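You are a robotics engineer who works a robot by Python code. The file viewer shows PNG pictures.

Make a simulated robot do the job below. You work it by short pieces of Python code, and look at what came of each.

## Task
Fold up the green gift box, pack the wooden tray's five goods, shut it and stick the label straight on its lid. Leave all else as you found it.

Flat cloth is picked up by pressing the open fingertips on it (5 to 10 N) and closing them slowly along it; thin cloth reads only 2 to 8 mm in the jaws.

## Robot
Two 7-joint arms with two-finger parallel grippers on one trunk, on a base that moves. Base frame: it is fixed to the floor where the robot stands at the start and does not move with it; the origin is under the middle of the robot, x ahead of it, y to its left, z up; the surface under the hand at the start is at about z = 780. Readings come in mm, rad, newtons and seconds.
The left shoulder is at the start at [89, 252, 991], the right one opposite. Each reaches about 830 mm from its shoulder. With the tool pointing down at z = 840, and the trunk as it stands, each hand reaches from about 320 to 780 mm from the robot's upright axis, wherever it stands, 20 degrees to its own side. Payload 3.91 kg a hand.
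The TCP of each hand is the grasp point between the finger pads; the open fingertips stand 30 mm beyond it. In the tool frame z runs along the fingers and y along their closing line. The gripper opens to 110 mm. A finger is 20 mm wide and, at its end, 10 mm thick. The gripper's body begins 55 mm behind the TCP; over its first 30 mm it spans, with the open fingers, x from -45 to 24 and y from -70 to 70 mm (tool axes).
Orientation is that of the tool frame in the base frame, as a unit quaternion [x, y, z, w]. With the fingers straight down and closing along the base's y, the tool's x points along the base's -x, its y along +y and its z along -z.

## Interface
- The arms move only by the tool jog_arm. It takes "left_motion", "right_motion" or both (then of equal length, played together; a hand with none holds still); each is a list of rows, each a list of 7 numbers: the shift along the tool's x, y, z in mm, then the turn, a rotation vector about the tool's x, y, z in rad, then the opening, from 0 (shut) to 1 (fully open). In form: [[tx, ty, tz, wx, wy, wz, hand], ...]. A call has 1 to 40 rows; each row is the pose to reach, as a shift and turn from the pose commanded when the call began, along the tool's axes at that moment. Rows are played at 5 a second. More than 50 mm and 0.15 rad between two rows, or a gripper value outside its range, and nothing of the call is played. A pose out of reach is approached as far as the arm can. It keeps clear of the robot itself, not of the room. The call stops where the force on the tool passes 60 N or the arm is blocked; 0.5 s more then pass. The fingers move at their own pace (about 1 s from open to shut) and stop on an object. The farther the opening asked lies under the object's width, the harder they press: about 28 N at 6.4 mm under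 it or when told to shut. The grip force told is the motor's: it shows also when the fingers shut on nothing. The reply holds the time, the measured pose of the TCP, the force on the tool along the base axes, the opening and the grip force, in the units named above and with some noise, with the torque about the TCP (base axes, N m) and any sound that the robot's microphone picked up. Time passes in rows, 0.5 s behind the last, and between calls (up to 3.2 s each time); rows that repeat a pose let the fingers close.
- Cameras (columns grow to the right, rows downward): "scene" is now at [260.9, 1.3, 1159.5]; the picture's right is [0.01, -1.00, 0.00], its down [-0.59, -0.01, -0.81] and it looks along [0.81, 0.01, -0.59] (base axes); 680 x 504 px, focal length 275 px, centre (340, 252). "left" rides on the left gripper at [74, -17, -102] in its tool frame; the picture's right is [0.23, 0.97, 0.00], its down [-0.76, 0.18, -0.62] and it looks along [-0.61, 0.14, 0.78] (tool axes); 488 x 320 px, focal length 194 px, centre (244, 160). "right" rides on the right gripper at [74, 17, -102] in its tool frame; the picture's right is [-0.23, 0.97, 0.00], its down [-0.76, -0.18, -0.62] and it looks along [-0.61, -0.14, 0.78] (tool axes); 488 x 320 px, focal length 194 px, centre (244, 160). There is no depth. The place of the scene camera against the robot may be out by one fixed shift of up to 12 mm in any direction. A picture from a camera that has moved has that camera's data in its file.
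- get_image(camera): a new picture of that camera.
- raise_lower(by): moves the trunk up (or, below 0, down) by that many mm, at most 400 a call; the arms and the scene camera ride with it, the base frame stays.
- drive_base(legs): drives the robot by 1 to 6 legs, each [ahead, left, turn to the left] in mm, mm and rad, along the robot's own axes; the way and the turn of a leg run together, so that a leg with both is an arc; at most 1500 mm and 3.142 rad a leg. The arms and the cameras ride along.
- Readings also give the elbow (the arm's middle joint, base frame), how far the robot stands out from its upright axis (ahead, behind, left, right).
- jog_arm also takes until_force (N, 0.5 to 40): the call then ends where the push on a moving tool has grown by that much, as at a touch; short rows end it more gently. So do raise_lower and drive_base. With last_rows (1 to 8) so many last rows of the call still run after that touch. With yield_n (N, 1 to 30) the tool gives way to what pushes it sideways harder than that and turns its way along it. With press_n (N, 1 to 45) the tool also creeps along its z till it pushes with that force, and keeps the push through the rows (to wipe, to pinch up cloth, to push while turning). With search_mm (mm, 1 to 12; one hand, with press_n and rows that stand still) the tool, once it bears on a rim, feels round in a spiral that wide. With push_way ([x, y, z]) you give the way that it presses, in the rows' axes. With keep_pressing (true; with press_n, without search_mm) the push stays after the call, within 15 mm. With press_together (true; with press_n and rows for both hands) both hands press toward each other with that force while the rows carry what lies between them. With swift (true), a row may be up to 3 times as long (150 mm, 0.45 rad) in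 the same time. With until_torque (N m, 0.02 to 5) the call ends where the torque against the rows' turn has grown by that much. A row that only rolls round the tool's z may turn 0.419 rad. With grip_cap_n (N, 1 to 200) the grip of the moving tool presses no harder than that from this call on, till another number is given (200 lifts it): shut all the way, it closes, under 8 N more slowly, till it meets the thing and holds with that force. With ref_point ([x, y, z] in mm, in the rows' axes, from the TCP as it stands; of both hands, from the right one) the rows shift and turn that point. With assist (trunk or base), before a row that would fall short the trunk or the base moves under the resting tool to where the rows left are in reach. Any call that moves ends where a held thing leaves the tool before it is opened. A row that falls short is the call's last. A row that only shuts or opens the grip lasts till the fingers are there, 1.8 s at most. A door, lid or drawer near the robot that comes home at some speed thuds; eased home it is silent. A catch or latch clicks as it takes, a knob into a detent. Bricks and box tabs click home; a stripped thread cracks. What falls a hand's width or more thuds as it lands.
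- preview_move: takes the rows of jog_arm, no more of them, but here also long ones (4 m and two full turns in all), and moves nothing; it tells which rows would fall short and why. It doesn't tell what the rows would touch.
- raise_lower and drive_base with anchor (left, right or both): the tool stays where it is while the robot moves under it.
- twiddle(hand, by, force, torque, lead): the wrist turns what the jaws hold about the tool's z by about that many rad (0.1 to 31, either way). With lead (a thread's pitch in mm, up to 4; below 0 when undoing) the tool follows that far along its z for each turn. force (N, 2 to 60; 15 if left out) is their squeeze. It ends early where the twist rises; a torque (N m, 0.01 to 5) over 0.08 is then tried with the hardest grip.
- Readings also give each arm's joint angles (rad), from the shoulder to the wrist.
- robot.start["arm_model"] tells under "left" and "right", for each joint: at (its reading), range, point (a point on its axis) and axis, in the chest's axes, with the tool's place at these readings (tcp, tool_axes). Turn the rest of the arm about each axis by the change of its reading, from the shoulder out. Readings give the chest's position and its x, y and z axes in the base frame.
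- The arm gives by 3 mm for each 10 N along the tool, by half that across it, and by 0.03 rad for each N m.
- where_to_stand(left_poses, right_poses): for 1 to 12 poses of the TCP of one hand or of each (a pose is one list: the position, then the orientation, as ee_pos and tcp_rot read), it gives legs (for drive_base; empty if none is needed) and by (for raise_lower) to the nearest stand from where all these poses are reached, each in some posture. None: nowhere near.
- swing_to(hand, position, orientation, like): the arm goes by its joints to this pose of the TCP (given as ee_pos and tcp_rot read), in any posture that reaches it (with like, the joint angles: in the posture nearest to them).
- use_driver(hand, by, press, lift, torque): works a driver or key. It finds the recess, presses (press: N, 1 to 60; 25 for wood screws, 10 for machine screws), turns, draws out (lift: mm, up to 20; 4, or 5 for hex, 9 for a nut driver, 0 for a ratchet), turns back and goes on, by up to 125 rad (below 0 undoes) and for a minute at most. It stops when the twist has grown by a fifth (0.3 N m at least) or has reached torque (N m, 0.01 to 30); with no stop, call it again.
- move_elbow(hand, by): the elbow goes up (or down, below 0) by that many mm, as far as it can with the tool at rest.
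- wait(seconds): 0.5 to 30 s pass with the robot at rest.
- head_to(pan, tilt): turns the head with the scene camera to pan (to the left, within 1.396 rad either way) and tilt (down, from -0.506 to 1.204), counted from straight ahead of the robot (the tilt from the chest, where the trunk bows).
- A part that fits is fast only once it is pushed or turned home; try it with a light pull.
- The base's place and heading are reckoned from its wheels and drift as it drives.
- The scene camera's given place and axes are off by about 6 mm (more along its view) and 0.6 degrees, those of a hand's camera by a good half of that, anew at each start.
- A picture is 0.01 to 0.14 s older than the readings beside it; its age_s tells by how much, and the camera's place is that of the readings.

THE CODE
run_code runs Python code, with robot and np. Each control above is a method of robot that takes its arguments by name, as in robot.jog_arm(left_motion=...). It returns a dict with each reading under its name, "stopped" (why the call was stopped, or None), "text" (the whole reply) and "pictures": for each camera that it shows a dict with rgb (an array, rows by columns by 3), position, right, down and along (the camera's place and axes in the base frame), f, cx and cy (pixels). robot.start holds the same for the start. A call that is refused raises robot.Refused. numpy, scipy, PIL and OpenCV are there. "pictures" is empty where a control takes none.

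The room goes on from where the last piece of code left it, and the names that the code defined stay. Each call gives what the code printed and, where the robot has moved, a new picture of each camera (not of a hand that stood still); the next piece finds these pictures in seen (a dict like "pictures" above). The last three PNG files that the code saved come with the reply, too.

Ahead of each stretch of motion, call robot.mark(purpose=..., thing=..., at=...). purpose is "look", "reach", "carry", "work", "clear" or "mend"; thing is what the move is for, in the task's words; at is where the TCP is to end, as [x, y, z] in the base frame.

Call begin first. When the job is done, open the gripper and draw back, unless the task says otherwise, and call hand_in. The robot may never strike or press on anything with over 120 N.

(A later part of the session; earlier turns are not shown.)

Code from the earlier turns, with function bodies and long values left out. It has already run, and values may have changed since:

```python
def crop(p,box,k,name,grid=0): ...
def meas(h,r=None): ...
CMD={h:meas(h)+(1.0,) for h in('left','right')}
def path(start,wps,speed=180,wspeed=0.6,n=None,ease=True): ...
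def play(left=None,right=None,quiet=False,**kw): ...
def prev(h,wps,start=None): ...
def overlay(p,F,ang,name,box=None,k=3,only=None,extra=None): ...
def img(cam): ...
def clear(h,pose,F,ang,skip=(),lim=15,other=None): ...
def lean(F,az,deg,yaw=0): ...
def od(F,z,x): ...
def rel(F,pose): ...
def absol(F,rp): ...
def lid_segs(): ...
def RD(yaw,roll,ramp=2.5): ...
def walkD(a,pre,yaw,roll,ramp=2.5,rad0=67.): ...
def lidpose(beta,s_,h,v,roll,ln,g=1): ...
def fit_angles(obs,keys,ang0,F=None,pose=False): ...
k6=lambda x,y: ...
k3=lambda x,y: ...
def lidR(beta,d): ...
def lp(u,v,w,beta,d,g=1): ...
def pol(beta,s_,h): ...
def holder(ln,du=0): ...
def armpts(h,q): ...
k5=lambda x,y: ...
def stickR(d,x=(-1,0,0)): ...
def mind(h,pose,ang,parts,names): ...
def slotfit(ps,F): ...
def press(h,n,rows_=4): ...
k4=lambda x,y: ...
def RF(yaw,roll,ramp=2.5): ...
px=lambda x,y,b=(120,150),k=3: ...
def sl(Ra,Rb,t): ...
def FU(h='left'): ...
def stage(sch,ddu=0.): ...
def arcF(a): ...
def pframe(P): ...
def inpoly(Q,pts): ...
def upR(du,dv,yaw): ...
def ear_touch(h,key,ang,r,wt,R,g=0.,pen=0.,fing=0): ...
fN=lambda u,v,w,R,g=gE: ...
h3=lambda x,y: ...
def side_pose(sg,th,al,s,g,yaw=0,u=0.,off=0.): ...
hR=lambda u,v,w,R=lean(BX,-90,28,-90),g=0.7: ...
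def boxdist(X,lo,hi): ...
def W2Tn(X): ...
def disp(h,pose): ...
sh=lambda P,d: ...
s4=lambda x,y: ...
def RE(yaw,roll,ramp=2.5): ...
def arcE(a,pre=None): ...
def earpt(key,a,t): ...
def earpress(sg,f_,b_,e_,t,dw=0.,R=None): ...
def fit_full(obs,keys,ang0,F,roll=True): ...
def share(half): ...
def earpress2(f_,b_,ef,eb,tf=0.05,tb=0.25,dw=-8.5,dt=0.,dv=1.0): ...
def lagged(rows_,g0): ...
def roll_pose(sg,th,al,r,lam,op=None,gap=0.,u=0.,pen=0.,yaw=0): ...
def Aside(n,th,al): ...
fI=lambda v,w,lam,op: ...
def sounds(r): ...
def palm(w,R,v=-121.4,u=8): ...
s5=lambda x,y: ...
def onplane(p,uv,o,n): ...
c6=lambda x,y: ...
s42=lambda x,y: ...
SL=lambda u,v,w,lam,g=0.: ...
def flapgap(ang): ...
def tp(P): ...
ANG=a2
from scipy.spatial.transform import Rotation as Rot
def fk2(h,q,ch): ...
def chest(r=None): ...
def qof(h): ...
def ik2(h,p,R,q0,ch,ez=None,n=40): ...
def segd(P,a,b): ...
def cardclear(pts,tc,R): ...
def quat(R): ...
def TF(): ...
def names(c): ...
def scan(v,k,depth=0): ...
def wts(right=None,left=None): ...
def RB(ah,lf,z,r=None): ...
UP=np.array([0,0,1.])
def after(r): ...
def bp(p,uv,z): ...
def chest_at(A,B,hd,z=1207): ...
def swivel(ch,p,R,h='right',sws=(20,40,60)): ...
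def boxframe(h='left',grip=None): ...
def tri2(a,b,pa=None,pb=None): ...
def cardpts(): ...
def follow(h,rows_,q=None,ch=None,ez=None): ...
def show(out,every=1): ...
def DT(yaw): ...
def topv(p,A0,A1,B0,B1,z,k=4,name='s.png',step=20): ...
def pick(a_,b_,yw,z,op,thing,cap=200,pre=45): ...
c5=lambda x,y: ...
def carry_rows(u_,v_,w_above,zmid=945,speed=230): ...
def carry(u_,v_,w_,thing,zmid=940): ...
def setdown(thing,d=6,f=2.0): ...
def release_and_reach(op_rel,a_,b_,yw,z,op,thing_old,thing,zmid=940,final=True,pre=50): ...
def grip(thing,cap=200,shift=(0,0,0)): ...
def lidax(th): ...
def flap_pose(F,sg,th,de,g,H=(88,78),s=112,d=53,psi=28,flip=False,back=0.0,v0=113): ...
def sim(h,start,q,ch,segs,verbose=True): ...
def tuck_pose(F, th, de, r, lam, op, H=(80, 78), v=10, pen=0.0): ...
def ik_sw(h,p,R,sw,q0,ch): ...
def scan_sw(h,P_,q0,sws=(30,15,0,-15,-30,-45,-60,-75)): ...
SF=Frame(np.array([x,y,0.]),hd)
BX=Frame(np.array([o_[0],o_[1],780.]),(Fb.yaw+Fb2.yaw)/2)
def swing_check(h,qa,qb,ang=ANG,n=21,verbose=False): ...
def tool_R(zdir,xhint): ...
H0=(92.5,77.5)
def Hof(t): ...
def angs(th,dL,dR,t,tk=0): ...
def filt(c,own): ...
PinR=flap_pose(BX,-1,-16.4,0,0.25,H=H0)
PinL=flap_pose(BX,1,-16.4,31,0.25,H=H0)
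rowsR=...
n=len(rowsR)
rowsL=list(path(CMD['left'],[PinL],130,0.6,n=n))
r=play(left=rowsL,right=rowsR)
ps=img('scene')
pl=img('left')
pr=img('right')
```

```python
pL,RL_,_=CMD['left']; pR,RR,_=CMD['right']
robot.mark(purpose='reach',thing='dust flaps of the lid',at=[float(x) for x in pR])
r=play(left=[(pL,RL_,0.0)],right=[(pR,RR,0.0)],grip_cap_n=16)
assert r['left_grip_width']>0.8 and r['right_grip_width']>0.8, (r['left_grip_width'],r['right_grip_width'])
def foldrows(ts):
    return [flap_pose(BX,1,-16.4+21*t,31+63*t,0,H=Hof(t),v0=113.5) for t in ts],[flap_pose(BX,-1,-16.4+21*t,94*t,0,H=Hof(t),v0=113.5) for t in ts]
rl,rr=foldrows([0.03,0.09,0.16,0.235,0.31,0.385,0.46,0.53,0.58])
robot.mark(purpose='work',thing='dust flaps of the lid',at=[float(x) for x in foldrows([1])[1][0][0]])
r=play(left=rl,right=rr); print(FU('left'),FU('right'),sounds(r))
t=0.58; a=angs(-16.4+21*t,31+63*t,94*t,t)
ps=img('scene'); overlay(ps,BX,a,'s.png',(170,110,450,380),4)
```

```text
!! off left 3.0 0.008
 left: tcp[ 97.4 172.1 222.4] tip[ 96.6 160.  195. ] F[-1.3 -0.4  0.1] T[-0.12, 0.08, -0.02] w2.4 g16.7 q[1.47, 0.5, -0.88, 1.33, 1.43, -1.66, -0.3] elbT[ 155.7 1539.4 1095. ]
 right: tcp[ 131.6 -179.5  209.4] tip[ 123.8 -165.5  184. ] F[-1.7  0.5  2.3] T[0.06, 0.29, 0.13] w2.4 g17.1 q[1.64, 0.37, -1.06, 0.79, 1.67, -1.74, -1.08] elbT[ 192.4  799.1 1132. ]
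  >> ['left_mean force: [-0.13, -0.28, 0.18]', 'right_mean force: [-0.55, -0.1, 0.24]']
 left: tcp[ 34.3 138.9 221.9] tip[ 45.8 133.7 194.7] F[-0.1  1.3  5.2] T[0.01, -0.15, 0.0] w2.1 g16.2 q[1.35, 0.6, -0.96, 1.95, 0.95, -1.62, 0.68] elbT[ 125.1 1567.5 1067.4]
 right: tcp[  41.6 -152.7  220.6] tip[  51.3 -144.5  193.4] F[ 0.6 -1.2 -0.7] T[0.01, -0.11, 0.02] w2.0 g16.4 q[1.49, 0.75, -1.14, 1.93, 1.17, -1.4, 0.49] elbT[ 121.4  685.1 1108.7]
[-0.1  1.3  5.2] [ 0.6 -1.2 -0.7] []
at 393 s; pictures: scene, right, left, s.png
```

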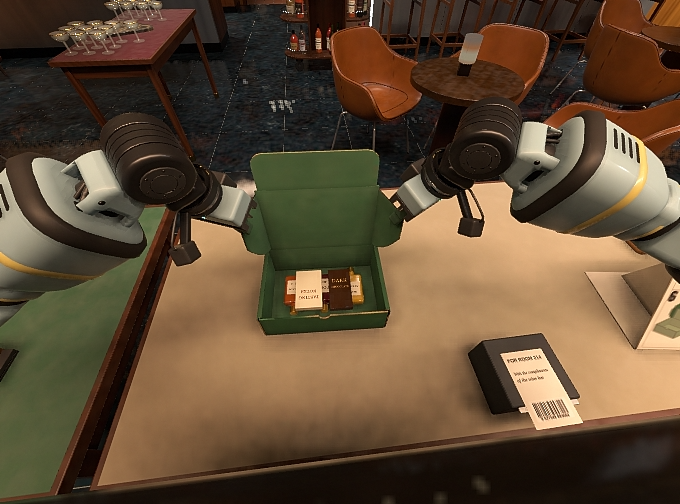

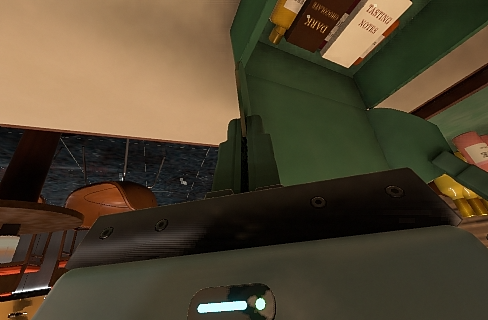

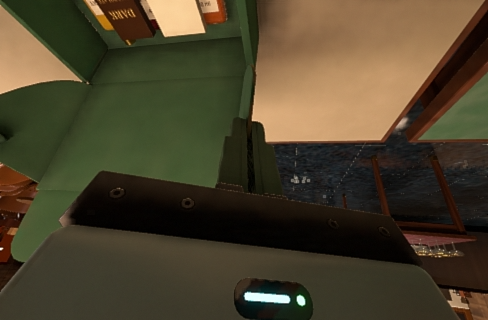

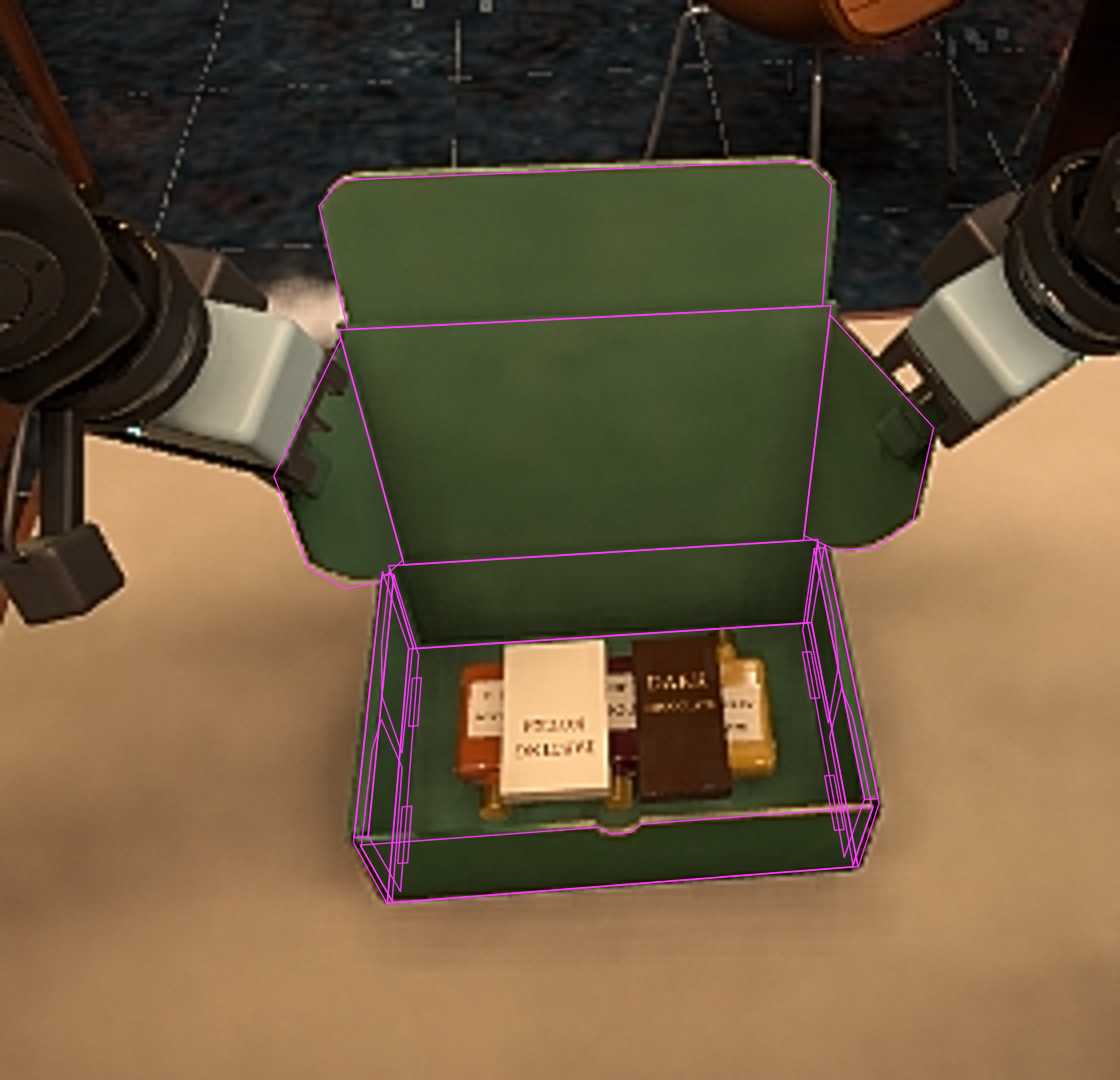

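```python
def tiltrows(ths,de=94):
    return [flap_pose(BX,1,th,de,0,H=Hof(1),v0=113.5) for th in ths],[flap_pose(BX,-1,th,de,0,H=Hof(1),v0=113.5) for th in ths]
rl,rr=foldrows([0.62,0.69,0.765,0.84,0.915,0.98]); l2,r2=tiltrows([9,15,20,23]); rl+=l2; rr+=r2
robot.mark(purpose='work',thing='dust flaps of the lid',at=[float(x) for x in rr[-1][0]])
r=play(left=rl,right=rr); print(FU('left'),FU('right'),sounds(r))
a=angs(23,94,94,1)
ps=img('scene'); overlay(ps,BX,a,'s.png',(200,170,440,360),5)
pl=img('left'); pr=img('right'); crop(pl,(100,0,340,160),6,'l.png',0); crop(pr,(150,0,390,160),6,'r.png',0)
```

```text
left: tcp[-32.6 109.  179.4] tip[ -9.1 110.2 160.8] F[-1.7  4.4  3.9] T[-0.06, -0.25, 0.2] w2.1 g16.5 q[1.18, 0.55, -1.3, 2.29, 0.08, -1.77, 1.4] elbT[ 100.8 1548.3 1010.8]
 right: tcp[ -34.7 -108.8  180.6] tip[ -11.3 -110.   161.9] F[ 1.8 -2.6  2. ] T[-0.03, -0.16, -0.17] w2.3 g16.6 q[1.35, 0.58, -1.48, 2.3, 0.17, -1.78, 1.59] elbT[ 129.3  738.3 1048. ]
[-1.7  4.4  3.9] [ 1.8 -2.6  2. ] []
at 395 s; pictures: scene, right, left, s.png, l.png, r.png
```

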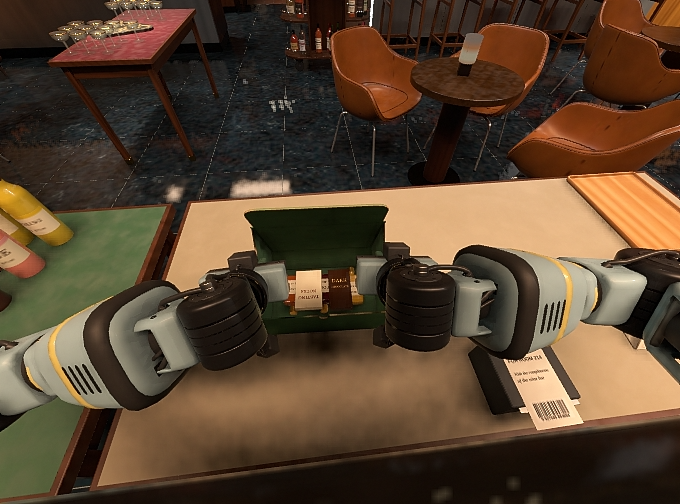

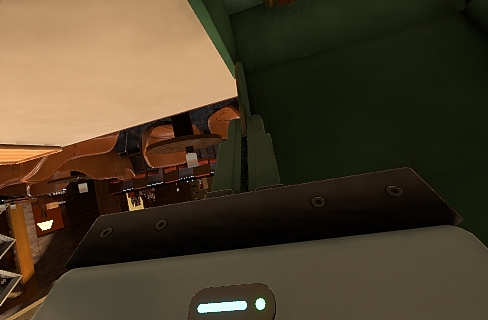

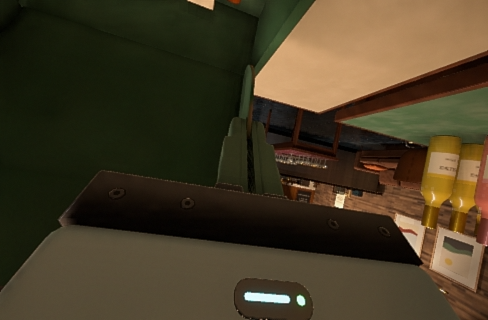

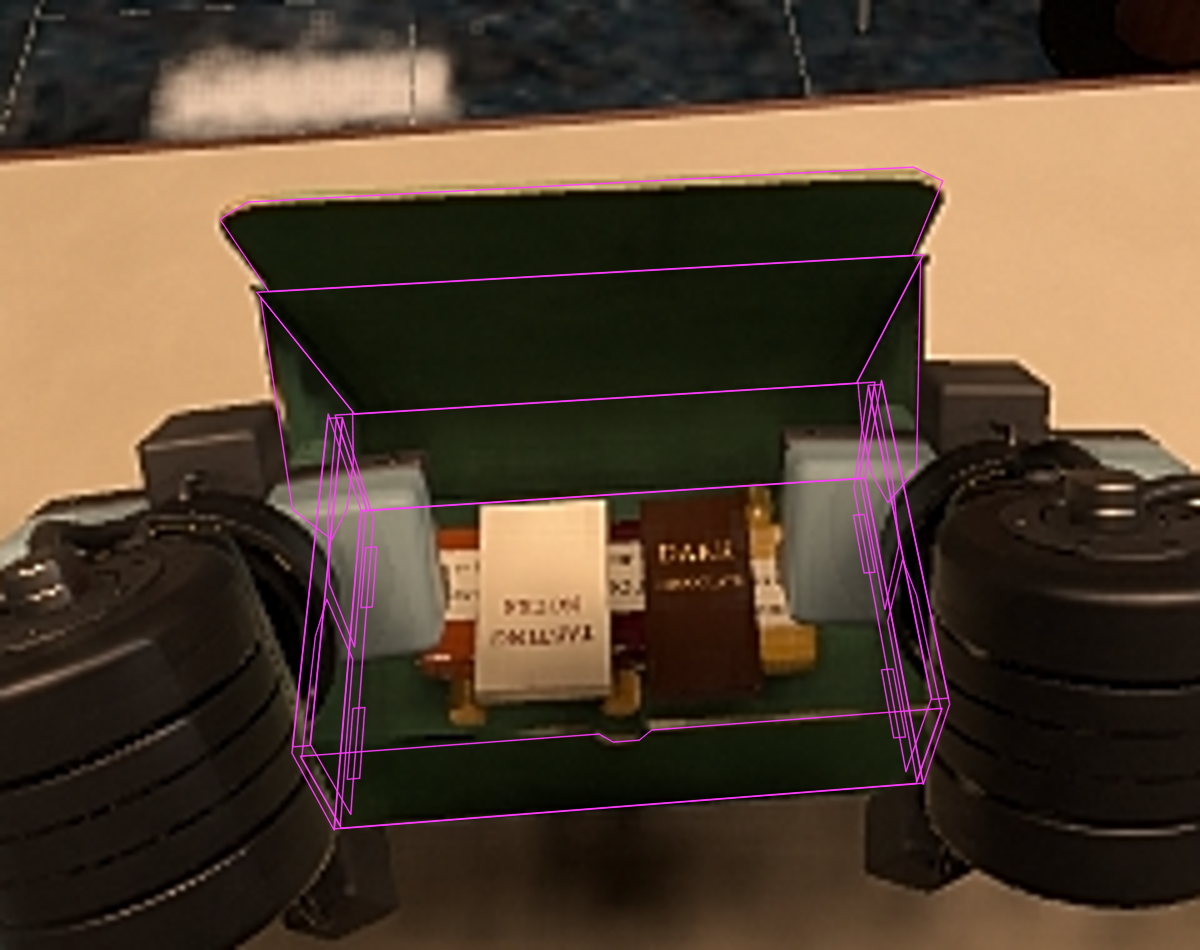

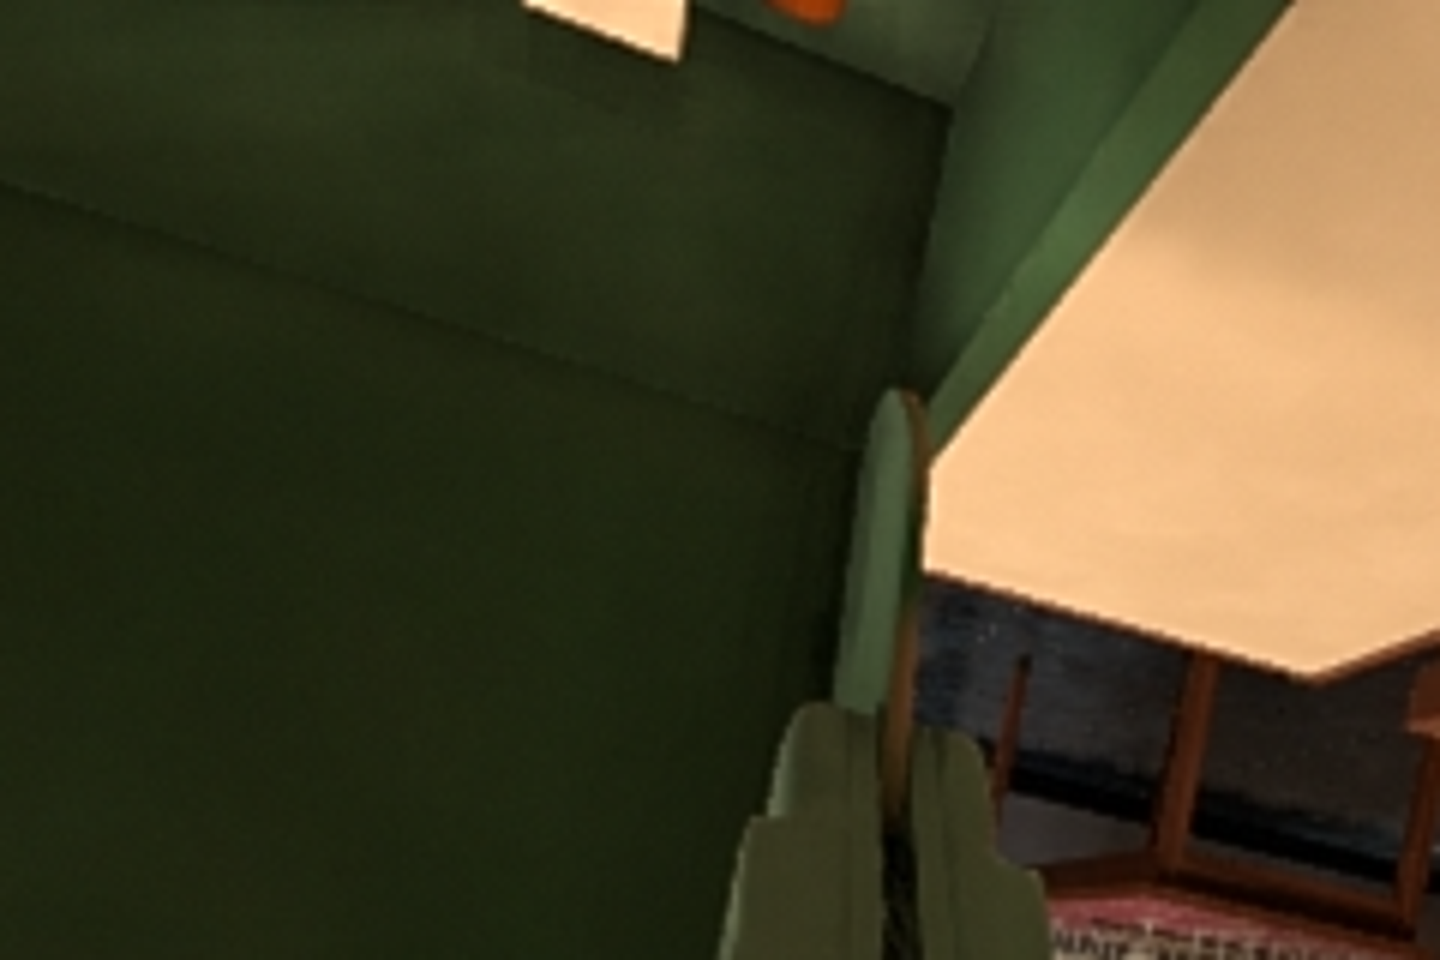

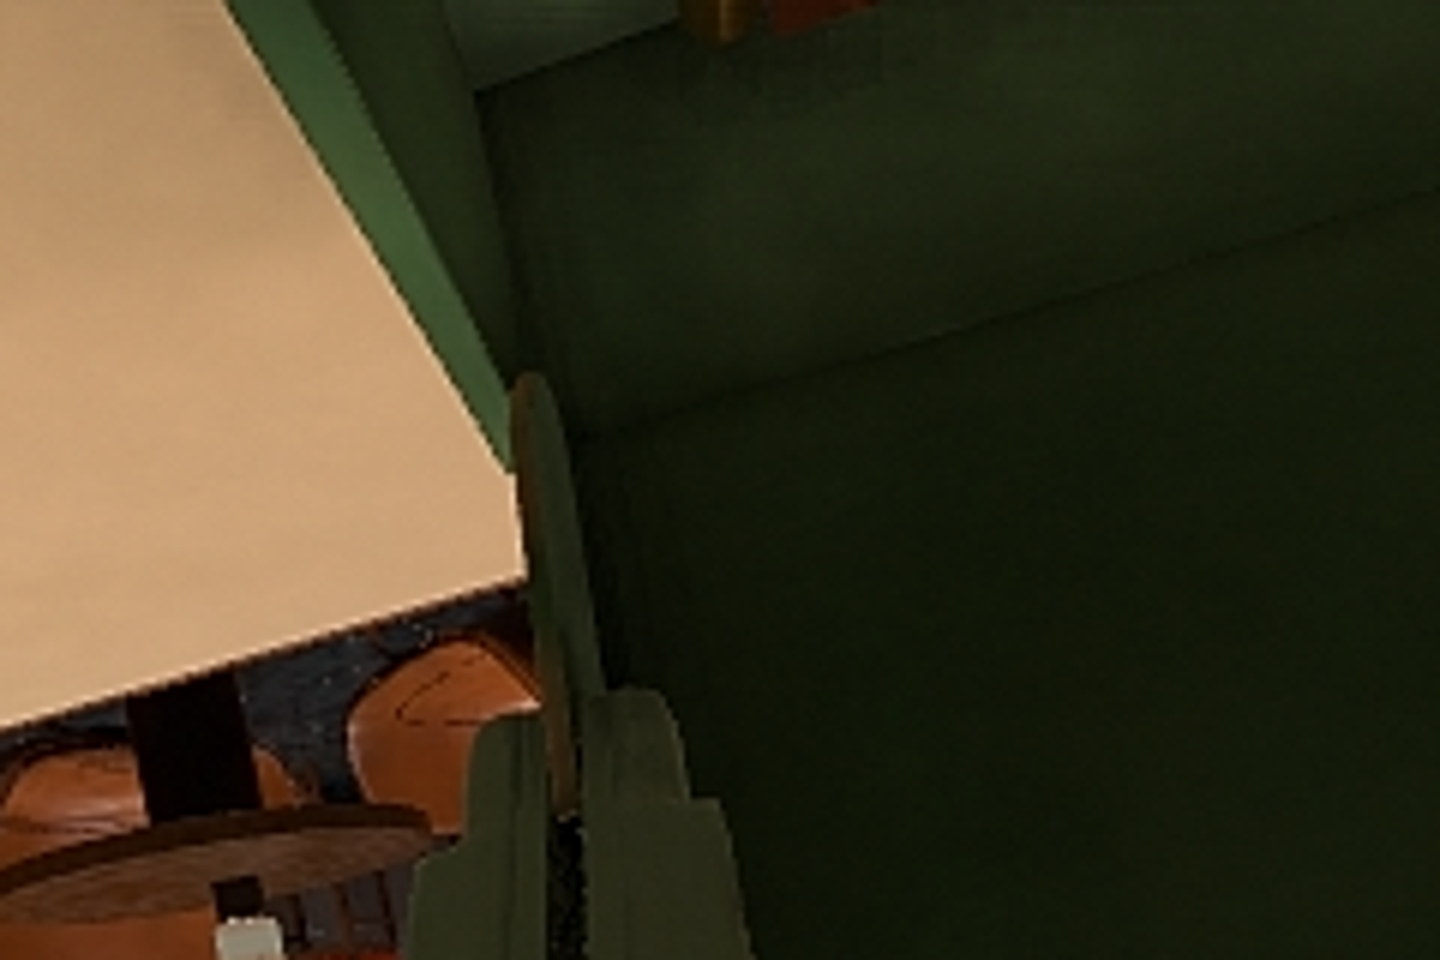

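```python
rl,rr=tiltrows([25.5,30,35,40,45,49,52])
robot.mark(purpose='work',thing='lid of the green gift box',at=[float(x) for x in rr[-1][0]])
r=play(left=rl,right=rr); print(FU('left'),FU('right'),sounds(r))
a=angs(52,94,94,1)
ps=img('scene'); overlay(ps,BX,a,'s.png',(200,190,440,380),5)
pl=img('left'); pr=img('right'); overlay(pl,BX,a,'l.png',(40,0,340,200),5); overlay(pr,BX,a,'r.png',(150,0,450,200),5)
```

```text
left: tcp[-67.3 109.4 109.8] tip[-37.7 110.5 104.9] F[-0.4  4.1  0.5] T[-0.2, -0.22, 0.11] w2.1 g16.4 q[0.98, 0.58, -1.65, 2.12, -0.8, -1.62, 1.7] elbT[  45.9 1554.6  964.9]
 right: tcp[ -68.7 -109.   110.9] tip[ -39.1 -110.2  106.1] F[ 1.7 -1.2  5.2] T[-0.12, -0.33, -0.2] w2.3 g17.0 q[1.16, 0.54, -1.86, 2.12, -0.71, -1.78, 1.83] elbT[ 93.4 747.7 994.1]
[-0.4  4.1  0.5] [ 1.7 -1.2  5.2] []
at 397 s; pictures: scene, right, left, s.png, l.png, r.png
```

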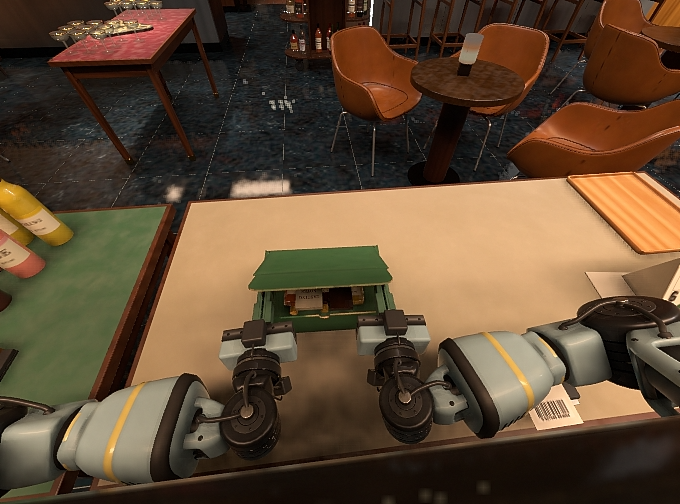

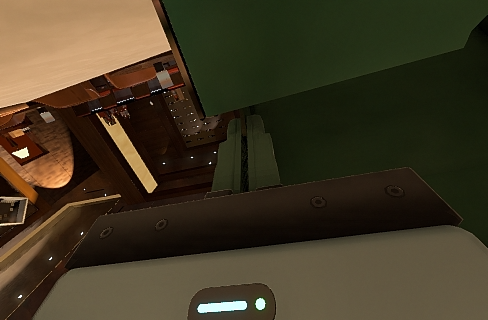

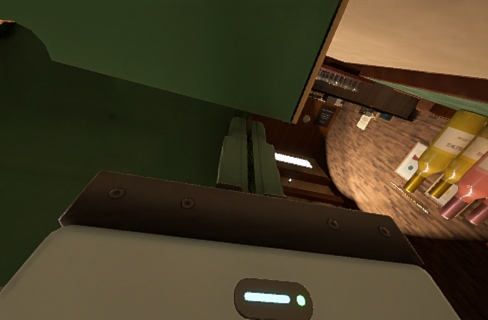

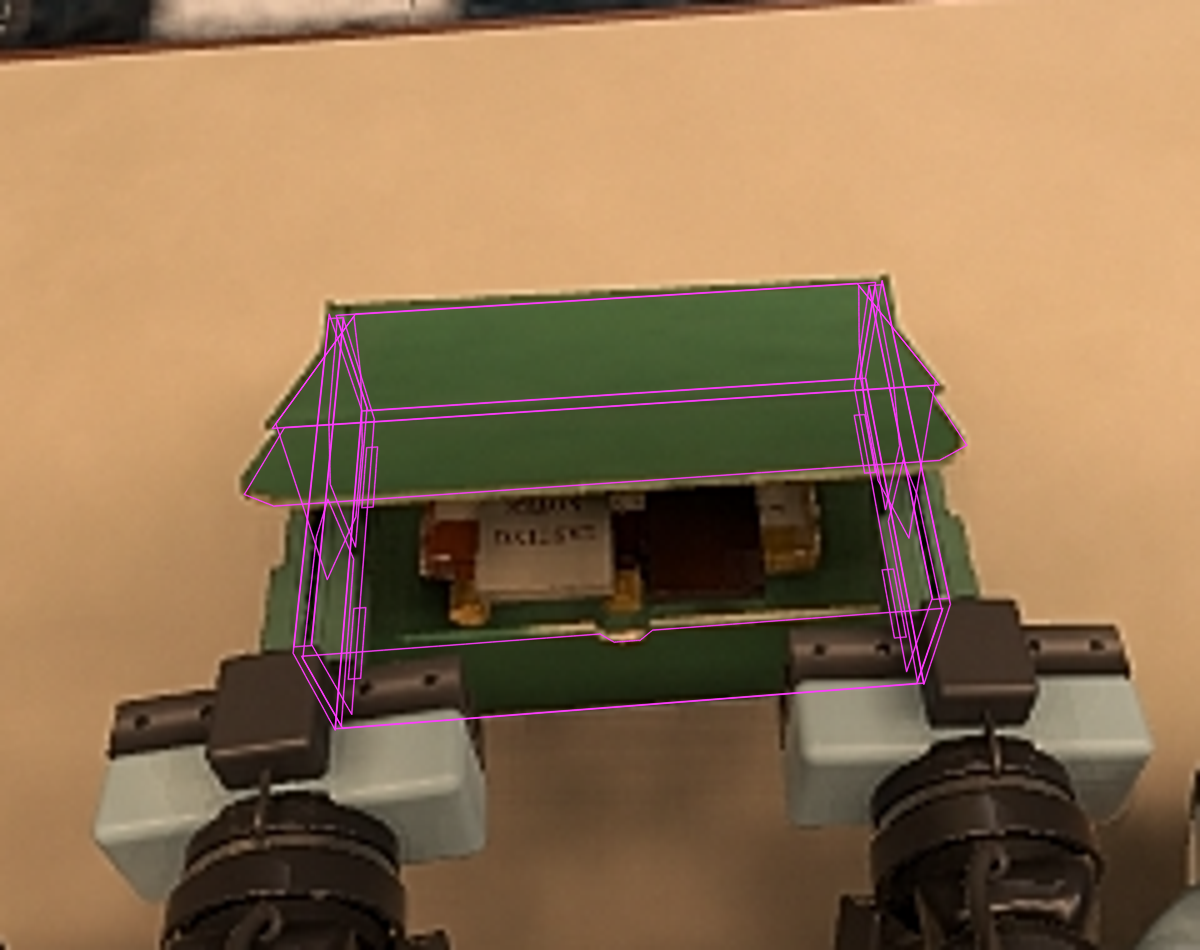

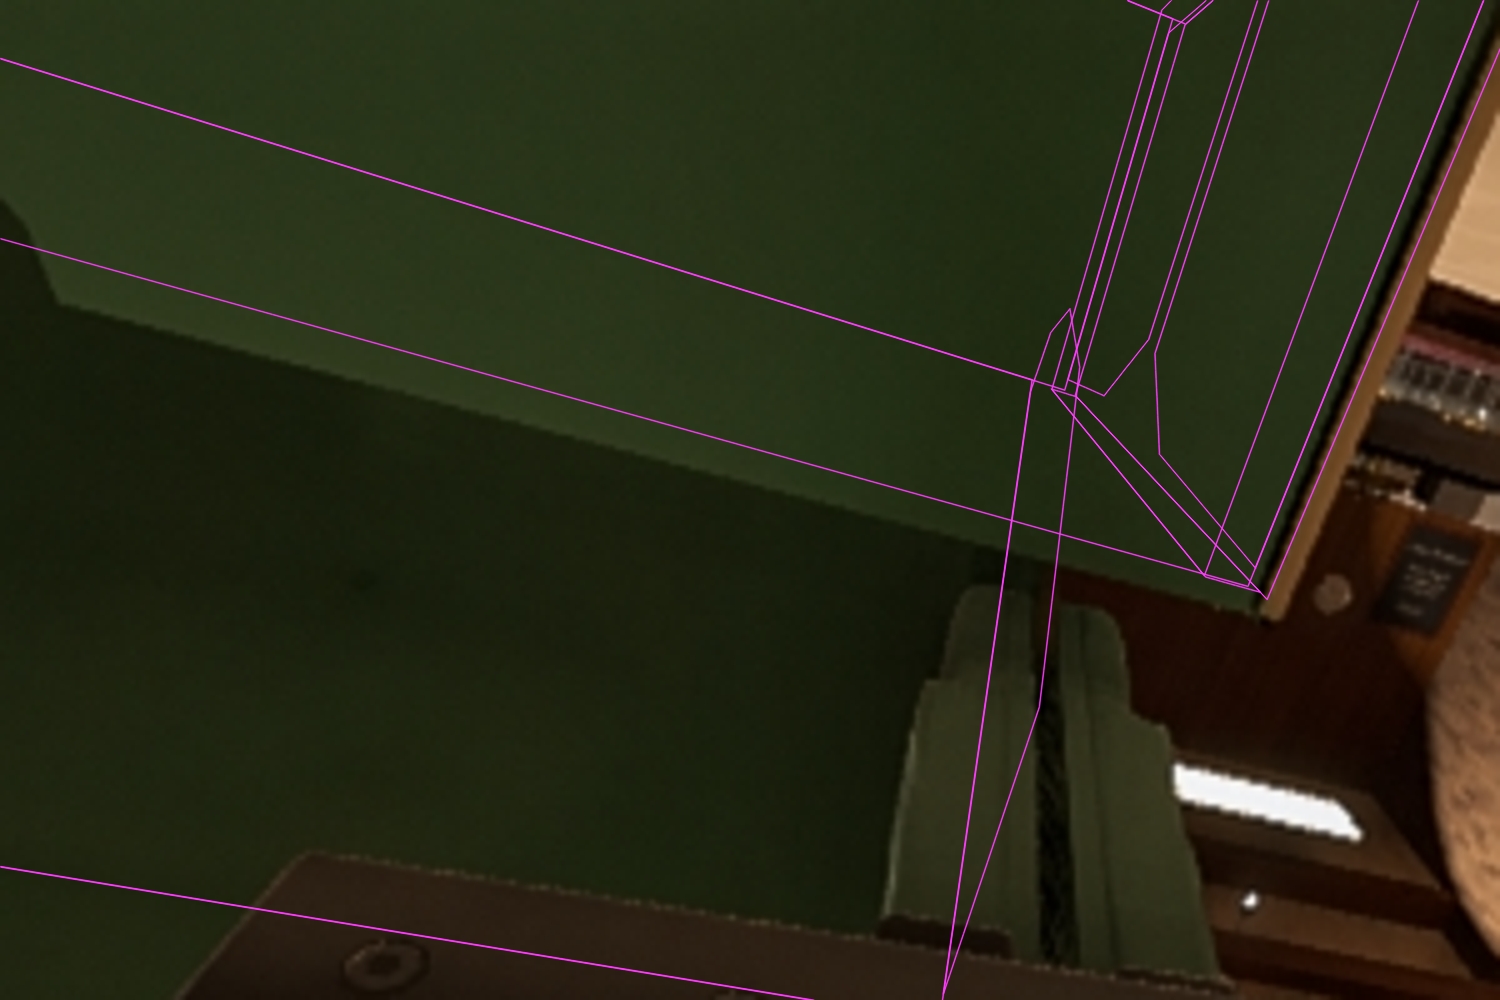

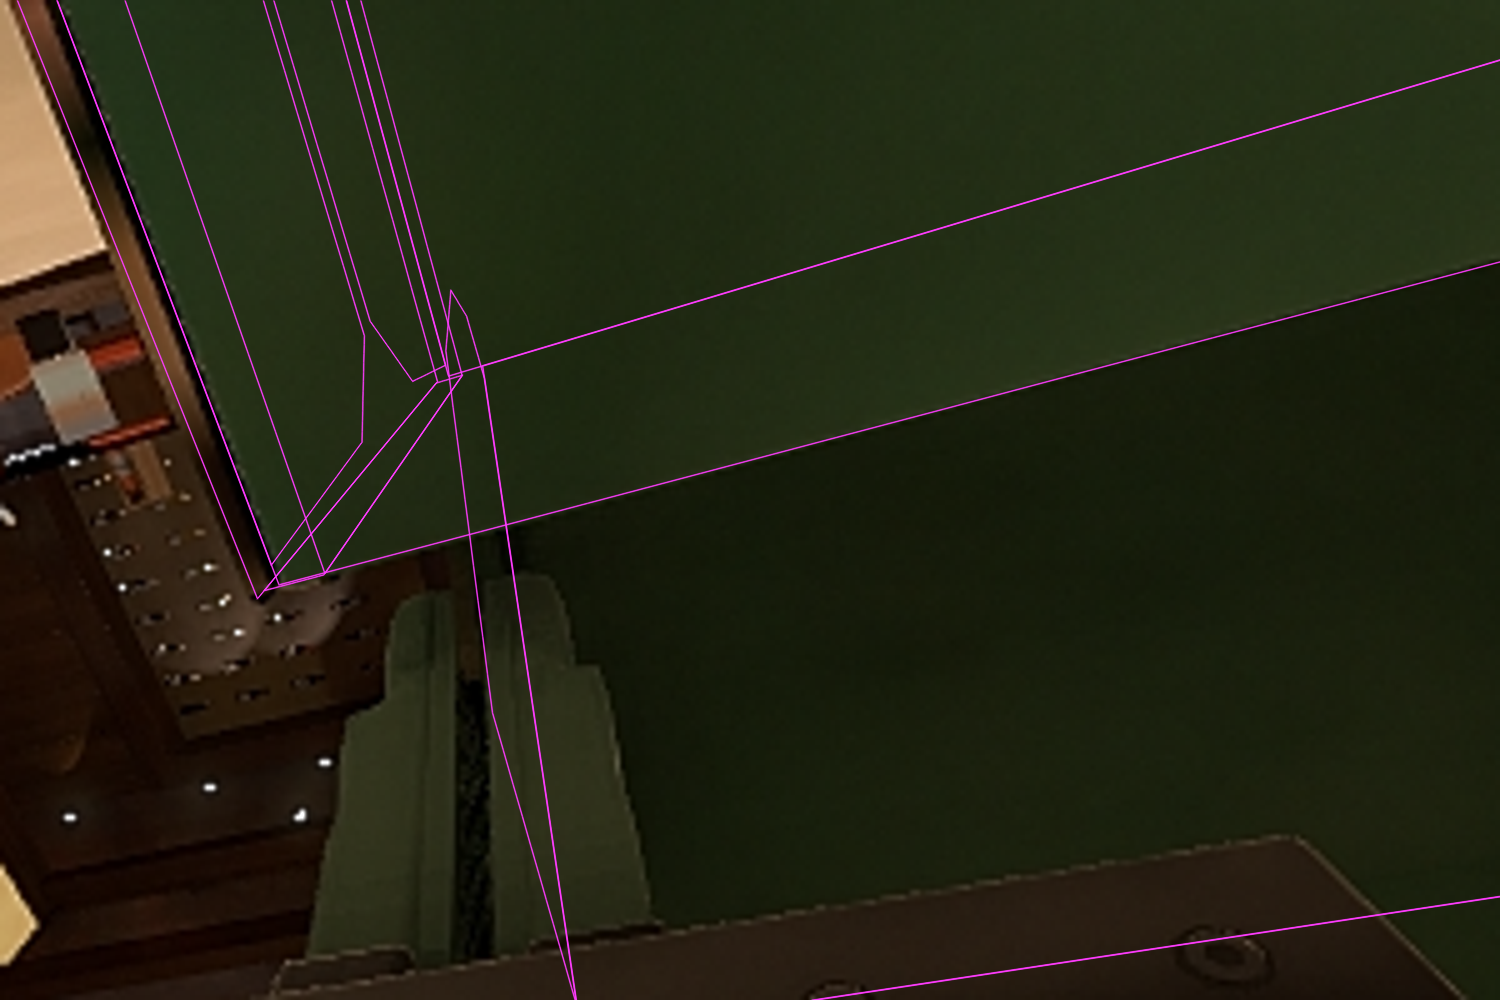

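```python
ch=chest(); A52=angs(52,92,94,1); HH=(81,78)
def TP(tip_,R_,g): return (BX.p(*tip_)-30*R_[:,2],R_,g)
R0_=CMD['left'][1]; T0=tuck_pose(BX,52,0,54,24,56,H=HH,v=-15); Rt0=T0[1]
print(np.round(BX.inv(T0[0]+30*Rt0[:,2])),np.degrees(np.linalg.norm(Rot.from_matrix(R0_.T@Rt0).as_rotvec())))
g14=14/110
bk=flap_pose(BX,1,52,92,g14,H=Hof(1),v0=113.5,back=36)
print(np.round(BX.inv(bk[0]+30*bk[1][:,2])))
wps=[bk,TP((-88,150,135),sl(R0_,Rt0,0.2),g14),TP((-80,172,180),sl(R0_,Rt0,0.55),0.2),TP((-72,140,245),sl(R0_,Rt0,0.9),0.4),TP((-68,60,258),Rt0,56/110),(T0[0]+UP*16,Rt0,56/110)]
rows_=list(path((CMD['left'][0],R0_,g14),wps,200,0.65)); o_=follow('left',rows_)
PRh=(*meas('right'),0.02)
for P_,x in zip(rows_,o_): print(np.round(BX.inv(P_[0]+30*P_[1][:,2])),np.round(x[0],1),round(x[1]),np.round(SF.inv(x[3][5])),clear('left',P_,BX,A52,lim=20,other=None))
prev('left',rows_)
```

```text
[-54. -15. 224.] 106.36326947834495
[-75. 111. 111.]
[-66. 109. 109.] [ 1.   0.6 -1.7  2.2 -0.8 -1.7  1.7] 0 [194. 109. 927.] ['f+/oL:20', 'f+/sL:20', 'f+/dL:6', 'f-/dL:9']
[-76. 114. 113.] [ 1.   0.6 -1.7  2.2 -0.8 -1.7  1.6] 0 [184. 119. 935.] ['f+/dL:17', 'f-/dL:14']
[-80. 125. 119.] [ 1.   0.7 -1.7  2.3 -0.8 -1.6  1.5] 0 [182. 138. 949.] []
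[-85. 139. 126.] [ 1.   0.8 -1.7  2.4 -0.7 -1.6  1.5] 0 [181. 160. 967.] []
[-88. 150. 134.] [ 1.1  0.8 -1.7  2.5 -0.6 -1.6  1.4] 0 [183. 178. 987.] []
[-89. 155. 142.] [ 1.1  0.9 -1.7  2.5 -0.5 -1.5  1.3] 12 [193. 191. 999.] []
[-88. 160. 150.] [ 1.2  1.  -1.7  2.5 -0.4 -1.5  1.2] 31 [ 212.  205. 1010.] []
[-85. 165. 158.] [ 1.3  1.  -1.7  2.5 -0.2 -1.4  1.1] 46 [ 232.  217. 1027.] []
[-82. 170. 167.] [ 1.4  1.  -1.7  2.5 -0.  -1.4  0.9] 56 [ 251.  227. 1049.] []
[-80. 172. 177.] [ 1.5  1.1 -1.7  2.5  0.2 -1.4  0.8] 60 [ 269.  231. 1075.] []
[-79. 172. 189.] [ 1.6  1.1 -1.6  2.5  0.4 -1.4  0.7] 58 [ 282.  228. 1105.] []
[-78. 168. 204.] [ 1.7  1.  -1.6  2.5  0.6 -1.4  0.5] 47 [ 292.  218. 1138.] []
[-76. 162. 219.] [ 1.8  1.  -1.6  2.5  0.8 -1.4  0.4] 31 [ 295.  203. 1169.] []
[-74. 154. 232.] [ 1.9  0.9 -1.6  2.5  1.  -1.5  0.3] 11 [ 293.  185. 1195.] []
[-72. 143. 243.] [ 1.9  0.8 -1.5  2.5  1.1 -1.5  0.2] 0 [ 296.  166. 1213.] []
[-71. 125. 250.] [ 2.   0.7 -1.5  2.4  1.2 -1.6  0.2] 0 [ 304.  140. 1225.] []
[-70.  89. 256.] [ 2.   0.6 -1.5  2.3  1.2 -1.6  0.2] 0 [ 311.   97. 1235.] []
[-67.  56. 258.] [ 2.   0.4 -1.5  2.2  1.3 -1.7  0.2] 0 [ 318.   59. 1239.] []
[-63.  29. 255.] [ 2.   0.3 -1.5  2.1  1.3 -1.7  0.2] 0 [ 323.   33. 1236.] []
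[-58.   6. 248.] [ 2.   0.3 -1.6  2.1  1.2 -1.7  0.2] 0 [ 327.    9. 1229.] ['f-/tuck:15']
[-54. -15. 240.] [ 2.   0.2 -1.6  2.   1.2 -1.6  0.2] 0 [ 330.  -12. 1221.] ['f-/tuck:11']
left left hand would fall short: row 7, 8, 9, 10, 11, 12, 13, 14, 15, 16, 17, 18, 19, 20, 21 (row 7: joint 4 at its end (1 is at the shoulder); short by 13.0 mm and 0.122 rad; another posture of the arm reaches the last pose; with assist the robot looks for a place from which the rows are in reach)
at 397 s; pictures: scene
```

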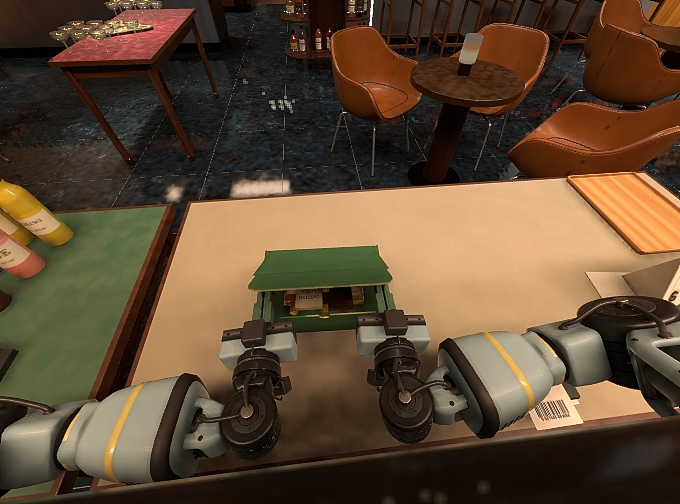

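```python
def rot_t(t): return sl(R0_,Rt0,t)
bk=flap_pose(BX,1,52,92,g14,H=Hof(1),v0=113.5,back=32)
wps=[bk,TP((-70,150,118),rot_t(0.06),g14),TP((-35,185,135),rot_t(0.3),0.2),TP((5,190,165),rot_t(0.6),0.3),TP((0,160,212),rot_t(0.88),0.45),TP((-28,70,232),Rt0,56/110),(T0[0]+UP*14,Rt0,56/110)]
rows_=list(path((CMD['left'][0],R0_,g14),wps,200,0.7)); o_=follow('left',rows_)
for P_,x in zip(rows_,o_): print(np.round(BX.inv(P_[0]+30*P_[1][:,2])),np.round(x[0],1),round(x[1]),np.round(SF.inv(x[3][5])),clear('left',P_,BX,A52,lim=22,other=None))
tk=[tuck_pose(BX,52,de,54,24+de/8,56,H=HH,v=-15) for de in (0,20,40,60,78)]+[tuck_pose(BX,th_,107,48,35,50,H=HH,v=-15) for th_ in (55,68)]
prev('left',rows_+tk)
```

```text
[-66. 108. 109.] [ 1.   0.6 -1.7  2.2 -0.8 -1.7  1.7] 0 [194. 109. 927.] ['f+/oL:20', 'f+/sL:20', 'f+/iL:20', 'f+/dL:5', 'f-/dL:10']
[-72. 122. 113.] [ 1.   0.6 -1.7  2.2 -0.8 -1.7  1.6] 0 [189. 126. 935.] ['f+/dL:21', 'f-/dL:9']
[-70. 150. 118.] [ 1.   0.8 -1.7  2.3 -0.8 -1.6  1.6] 0 [192. 159. 946.] []
[-64. 163. 122.] [ 1.   0.8 -1.7  2.4 -0.7 -1.5  1.6] 0 [202. 180. 961.] []
[-54. 174. 126.] [ 1.1  0.9 -1.7  2.4 -0.6 -1.4  1.5] 0 [215. 199. 976.] []
[-44. 182. 131.] [ 1.2  1.  -1.7  2.4 -0.5 -1.3  1.4] 0 [232. 215. 993.] []
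[-33. 185. 136.] [ 1.3  1.  -1.7  2.4 -0.3 -1.3  1.2] 0 [ 250.  225. 1012.] []
[-20. 187. 143.] [ 1.4  1.  -1.7  2.4 -0.1 -1.2  1.1] 0 [ 272.  231. 1033.] []
[ -6. 189. 150.] [ 1.5  1.  -1.7  2.4  0.1 -1.1  0.9] 0 [ 295.  236. 1054.] []
[  3. 190. 158.] [ 1.6  1.  -1.7  2.4  0.3 -1.1  0.7] 0 [ 316.  237. 1077.] []
[  5. 190. 167.] [ 1.7  1.  -1.7  2.3  0.5 -1.1  0.6] 0 [ 330.  235. 1100.] []
[  3. 185. 180.] [ 1.8  1.  -1.8  2.3  0.7 -1.1  0.4] 0 [ 341.  226. 1125.] []
[  2. 178. 194.] [ 1.9  0.9 -1.8  2.3  0.8 -1.2  0.3] 0 [ 352.  212. 1150.] []
[  1. 167. 206.] [ 2.   0.9 -1.8  2.3  1.  -1.3  0.2] 0 [ 362.  193. 1172.] []
[ -2. 152. 216.] [ 2.   0.8 -1.7  2.2  1.1 -1.3  0.1] 0 [ 370.  170. 1188.] []
[-11. 120. 224.] [ 2.1  0.7 -1.7  2.2  1.2 -1.4  0.1] 0 [ 366.  132. 1201.] []
[-23.  84. 230.] [ 2.1  0.5 -1.7  2.1  1.2 -1.4  0.1] 0 [ 360.   90. 1210.] []
[-32.  55. 234.] [ 2.1  0.4 -1.7  2.1  1.3 -1.5  0.1] 0 [ 353.   58. 1215.] ['f-/tuck:20']
[-40.  29. 236.] [ 2.1  0.3 -1.7  2.1  1.3 -1.5  0.2] 0 [ 345.   32. 1217.] ['f-/tuck:17']
[-48.   6. 237.] [ 2.1  0.3 -1.7  2.   1.3 -1.5  0.2] 0 [ 337.    9. 1218.] ['f-/tuck:14']
[-54. -15. 238.] [ 2.1  0.2 -1.7  2.   1.3 -1.5  0.2] 0 [ 330.  -12. 1219.] ['f-/tuck:10']
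left every row is in reach
at 397 s; pictures: scene
```

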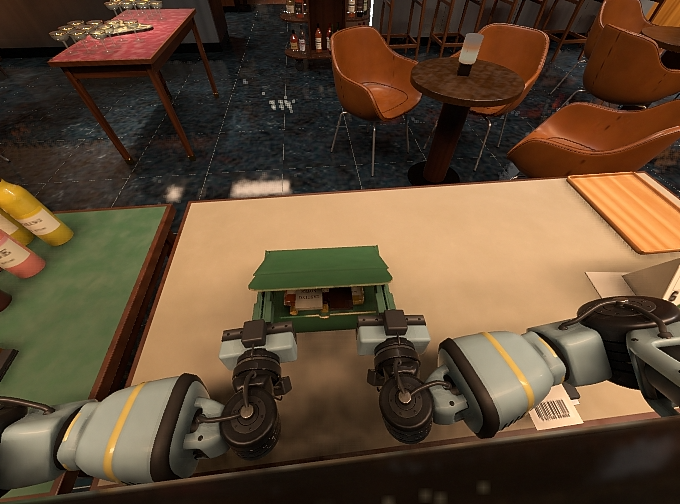

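```python
pL,RL_,_=CMD['left']
b0=flap_pose(BX,1,52,92,g14,H=Hof(1),v0=113.5,back=1); b1=flap_pose(BX,1,52,92,g14,H=Hof(1),v0=113.5,back=16); b2=flap_pose(BX,1,52,92,g14,H=Hof(1),v0=113.5,back=33)
wps=[TP((-79,122,113),rot_t(0.01),g14),TP((-72,155,118),rot_t(0.06),g14)]+wps[2:]
rows_=[b0,b1,b2]+list(path(b2,wps,200,0.7)); print(len(rows_))
for P_ in rows_[:7]: print(np.round(BX.inv(P_[0]+30*P_[1][:,2])),clear('left',P_,BX,A52,lim=15))
robot.mark(purpose='reach',thing='tuck flap of the lid',at=[float(x) for x in rows_[-1][0]])
r=play(left=rows_); print(FU('left'),FU('right'),sounds(r))
ps=img('scene'); pl=img('left'); overlay(ps,BX,A52,'s.png',(200,190,440,380),5); overlay(pl,BX,A52,'l.png',(0,0,488,320),3)
```

```text
23
[-40. 112. 105.] ['f+/dL:7', 'f-/dL:7']
[-55. 111. 108.] ['f+/dL:7', 'f-/dL:7']
[-72. 111. 111.] ['f+/dL:12', 'f-/dL:11']
[-79. 131. 114.] []
[-72. 154. 118.] []
[-64. 165. 121.] []
[-55. 174. 125.] []
  !! off left 4.6 0.011
 left: tcp[-66.3 -17.5 261.4] tip[-53.9 -17.2 234.1] F[-0.2  0.3 -1.4] T[-0.02, -0.02, 0.02] w55.3 g0.1 q[2.08, 0.18, -1.69, 2.0, 1.28, -1.53, 0.25] elbT[ 200.3 1430.4 1258.9]
[-0.2  0.3 -1.4] [ 0.5 -1.6  3.5] []
at 402 s; pictures: scene, left, s.png, l.png
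```

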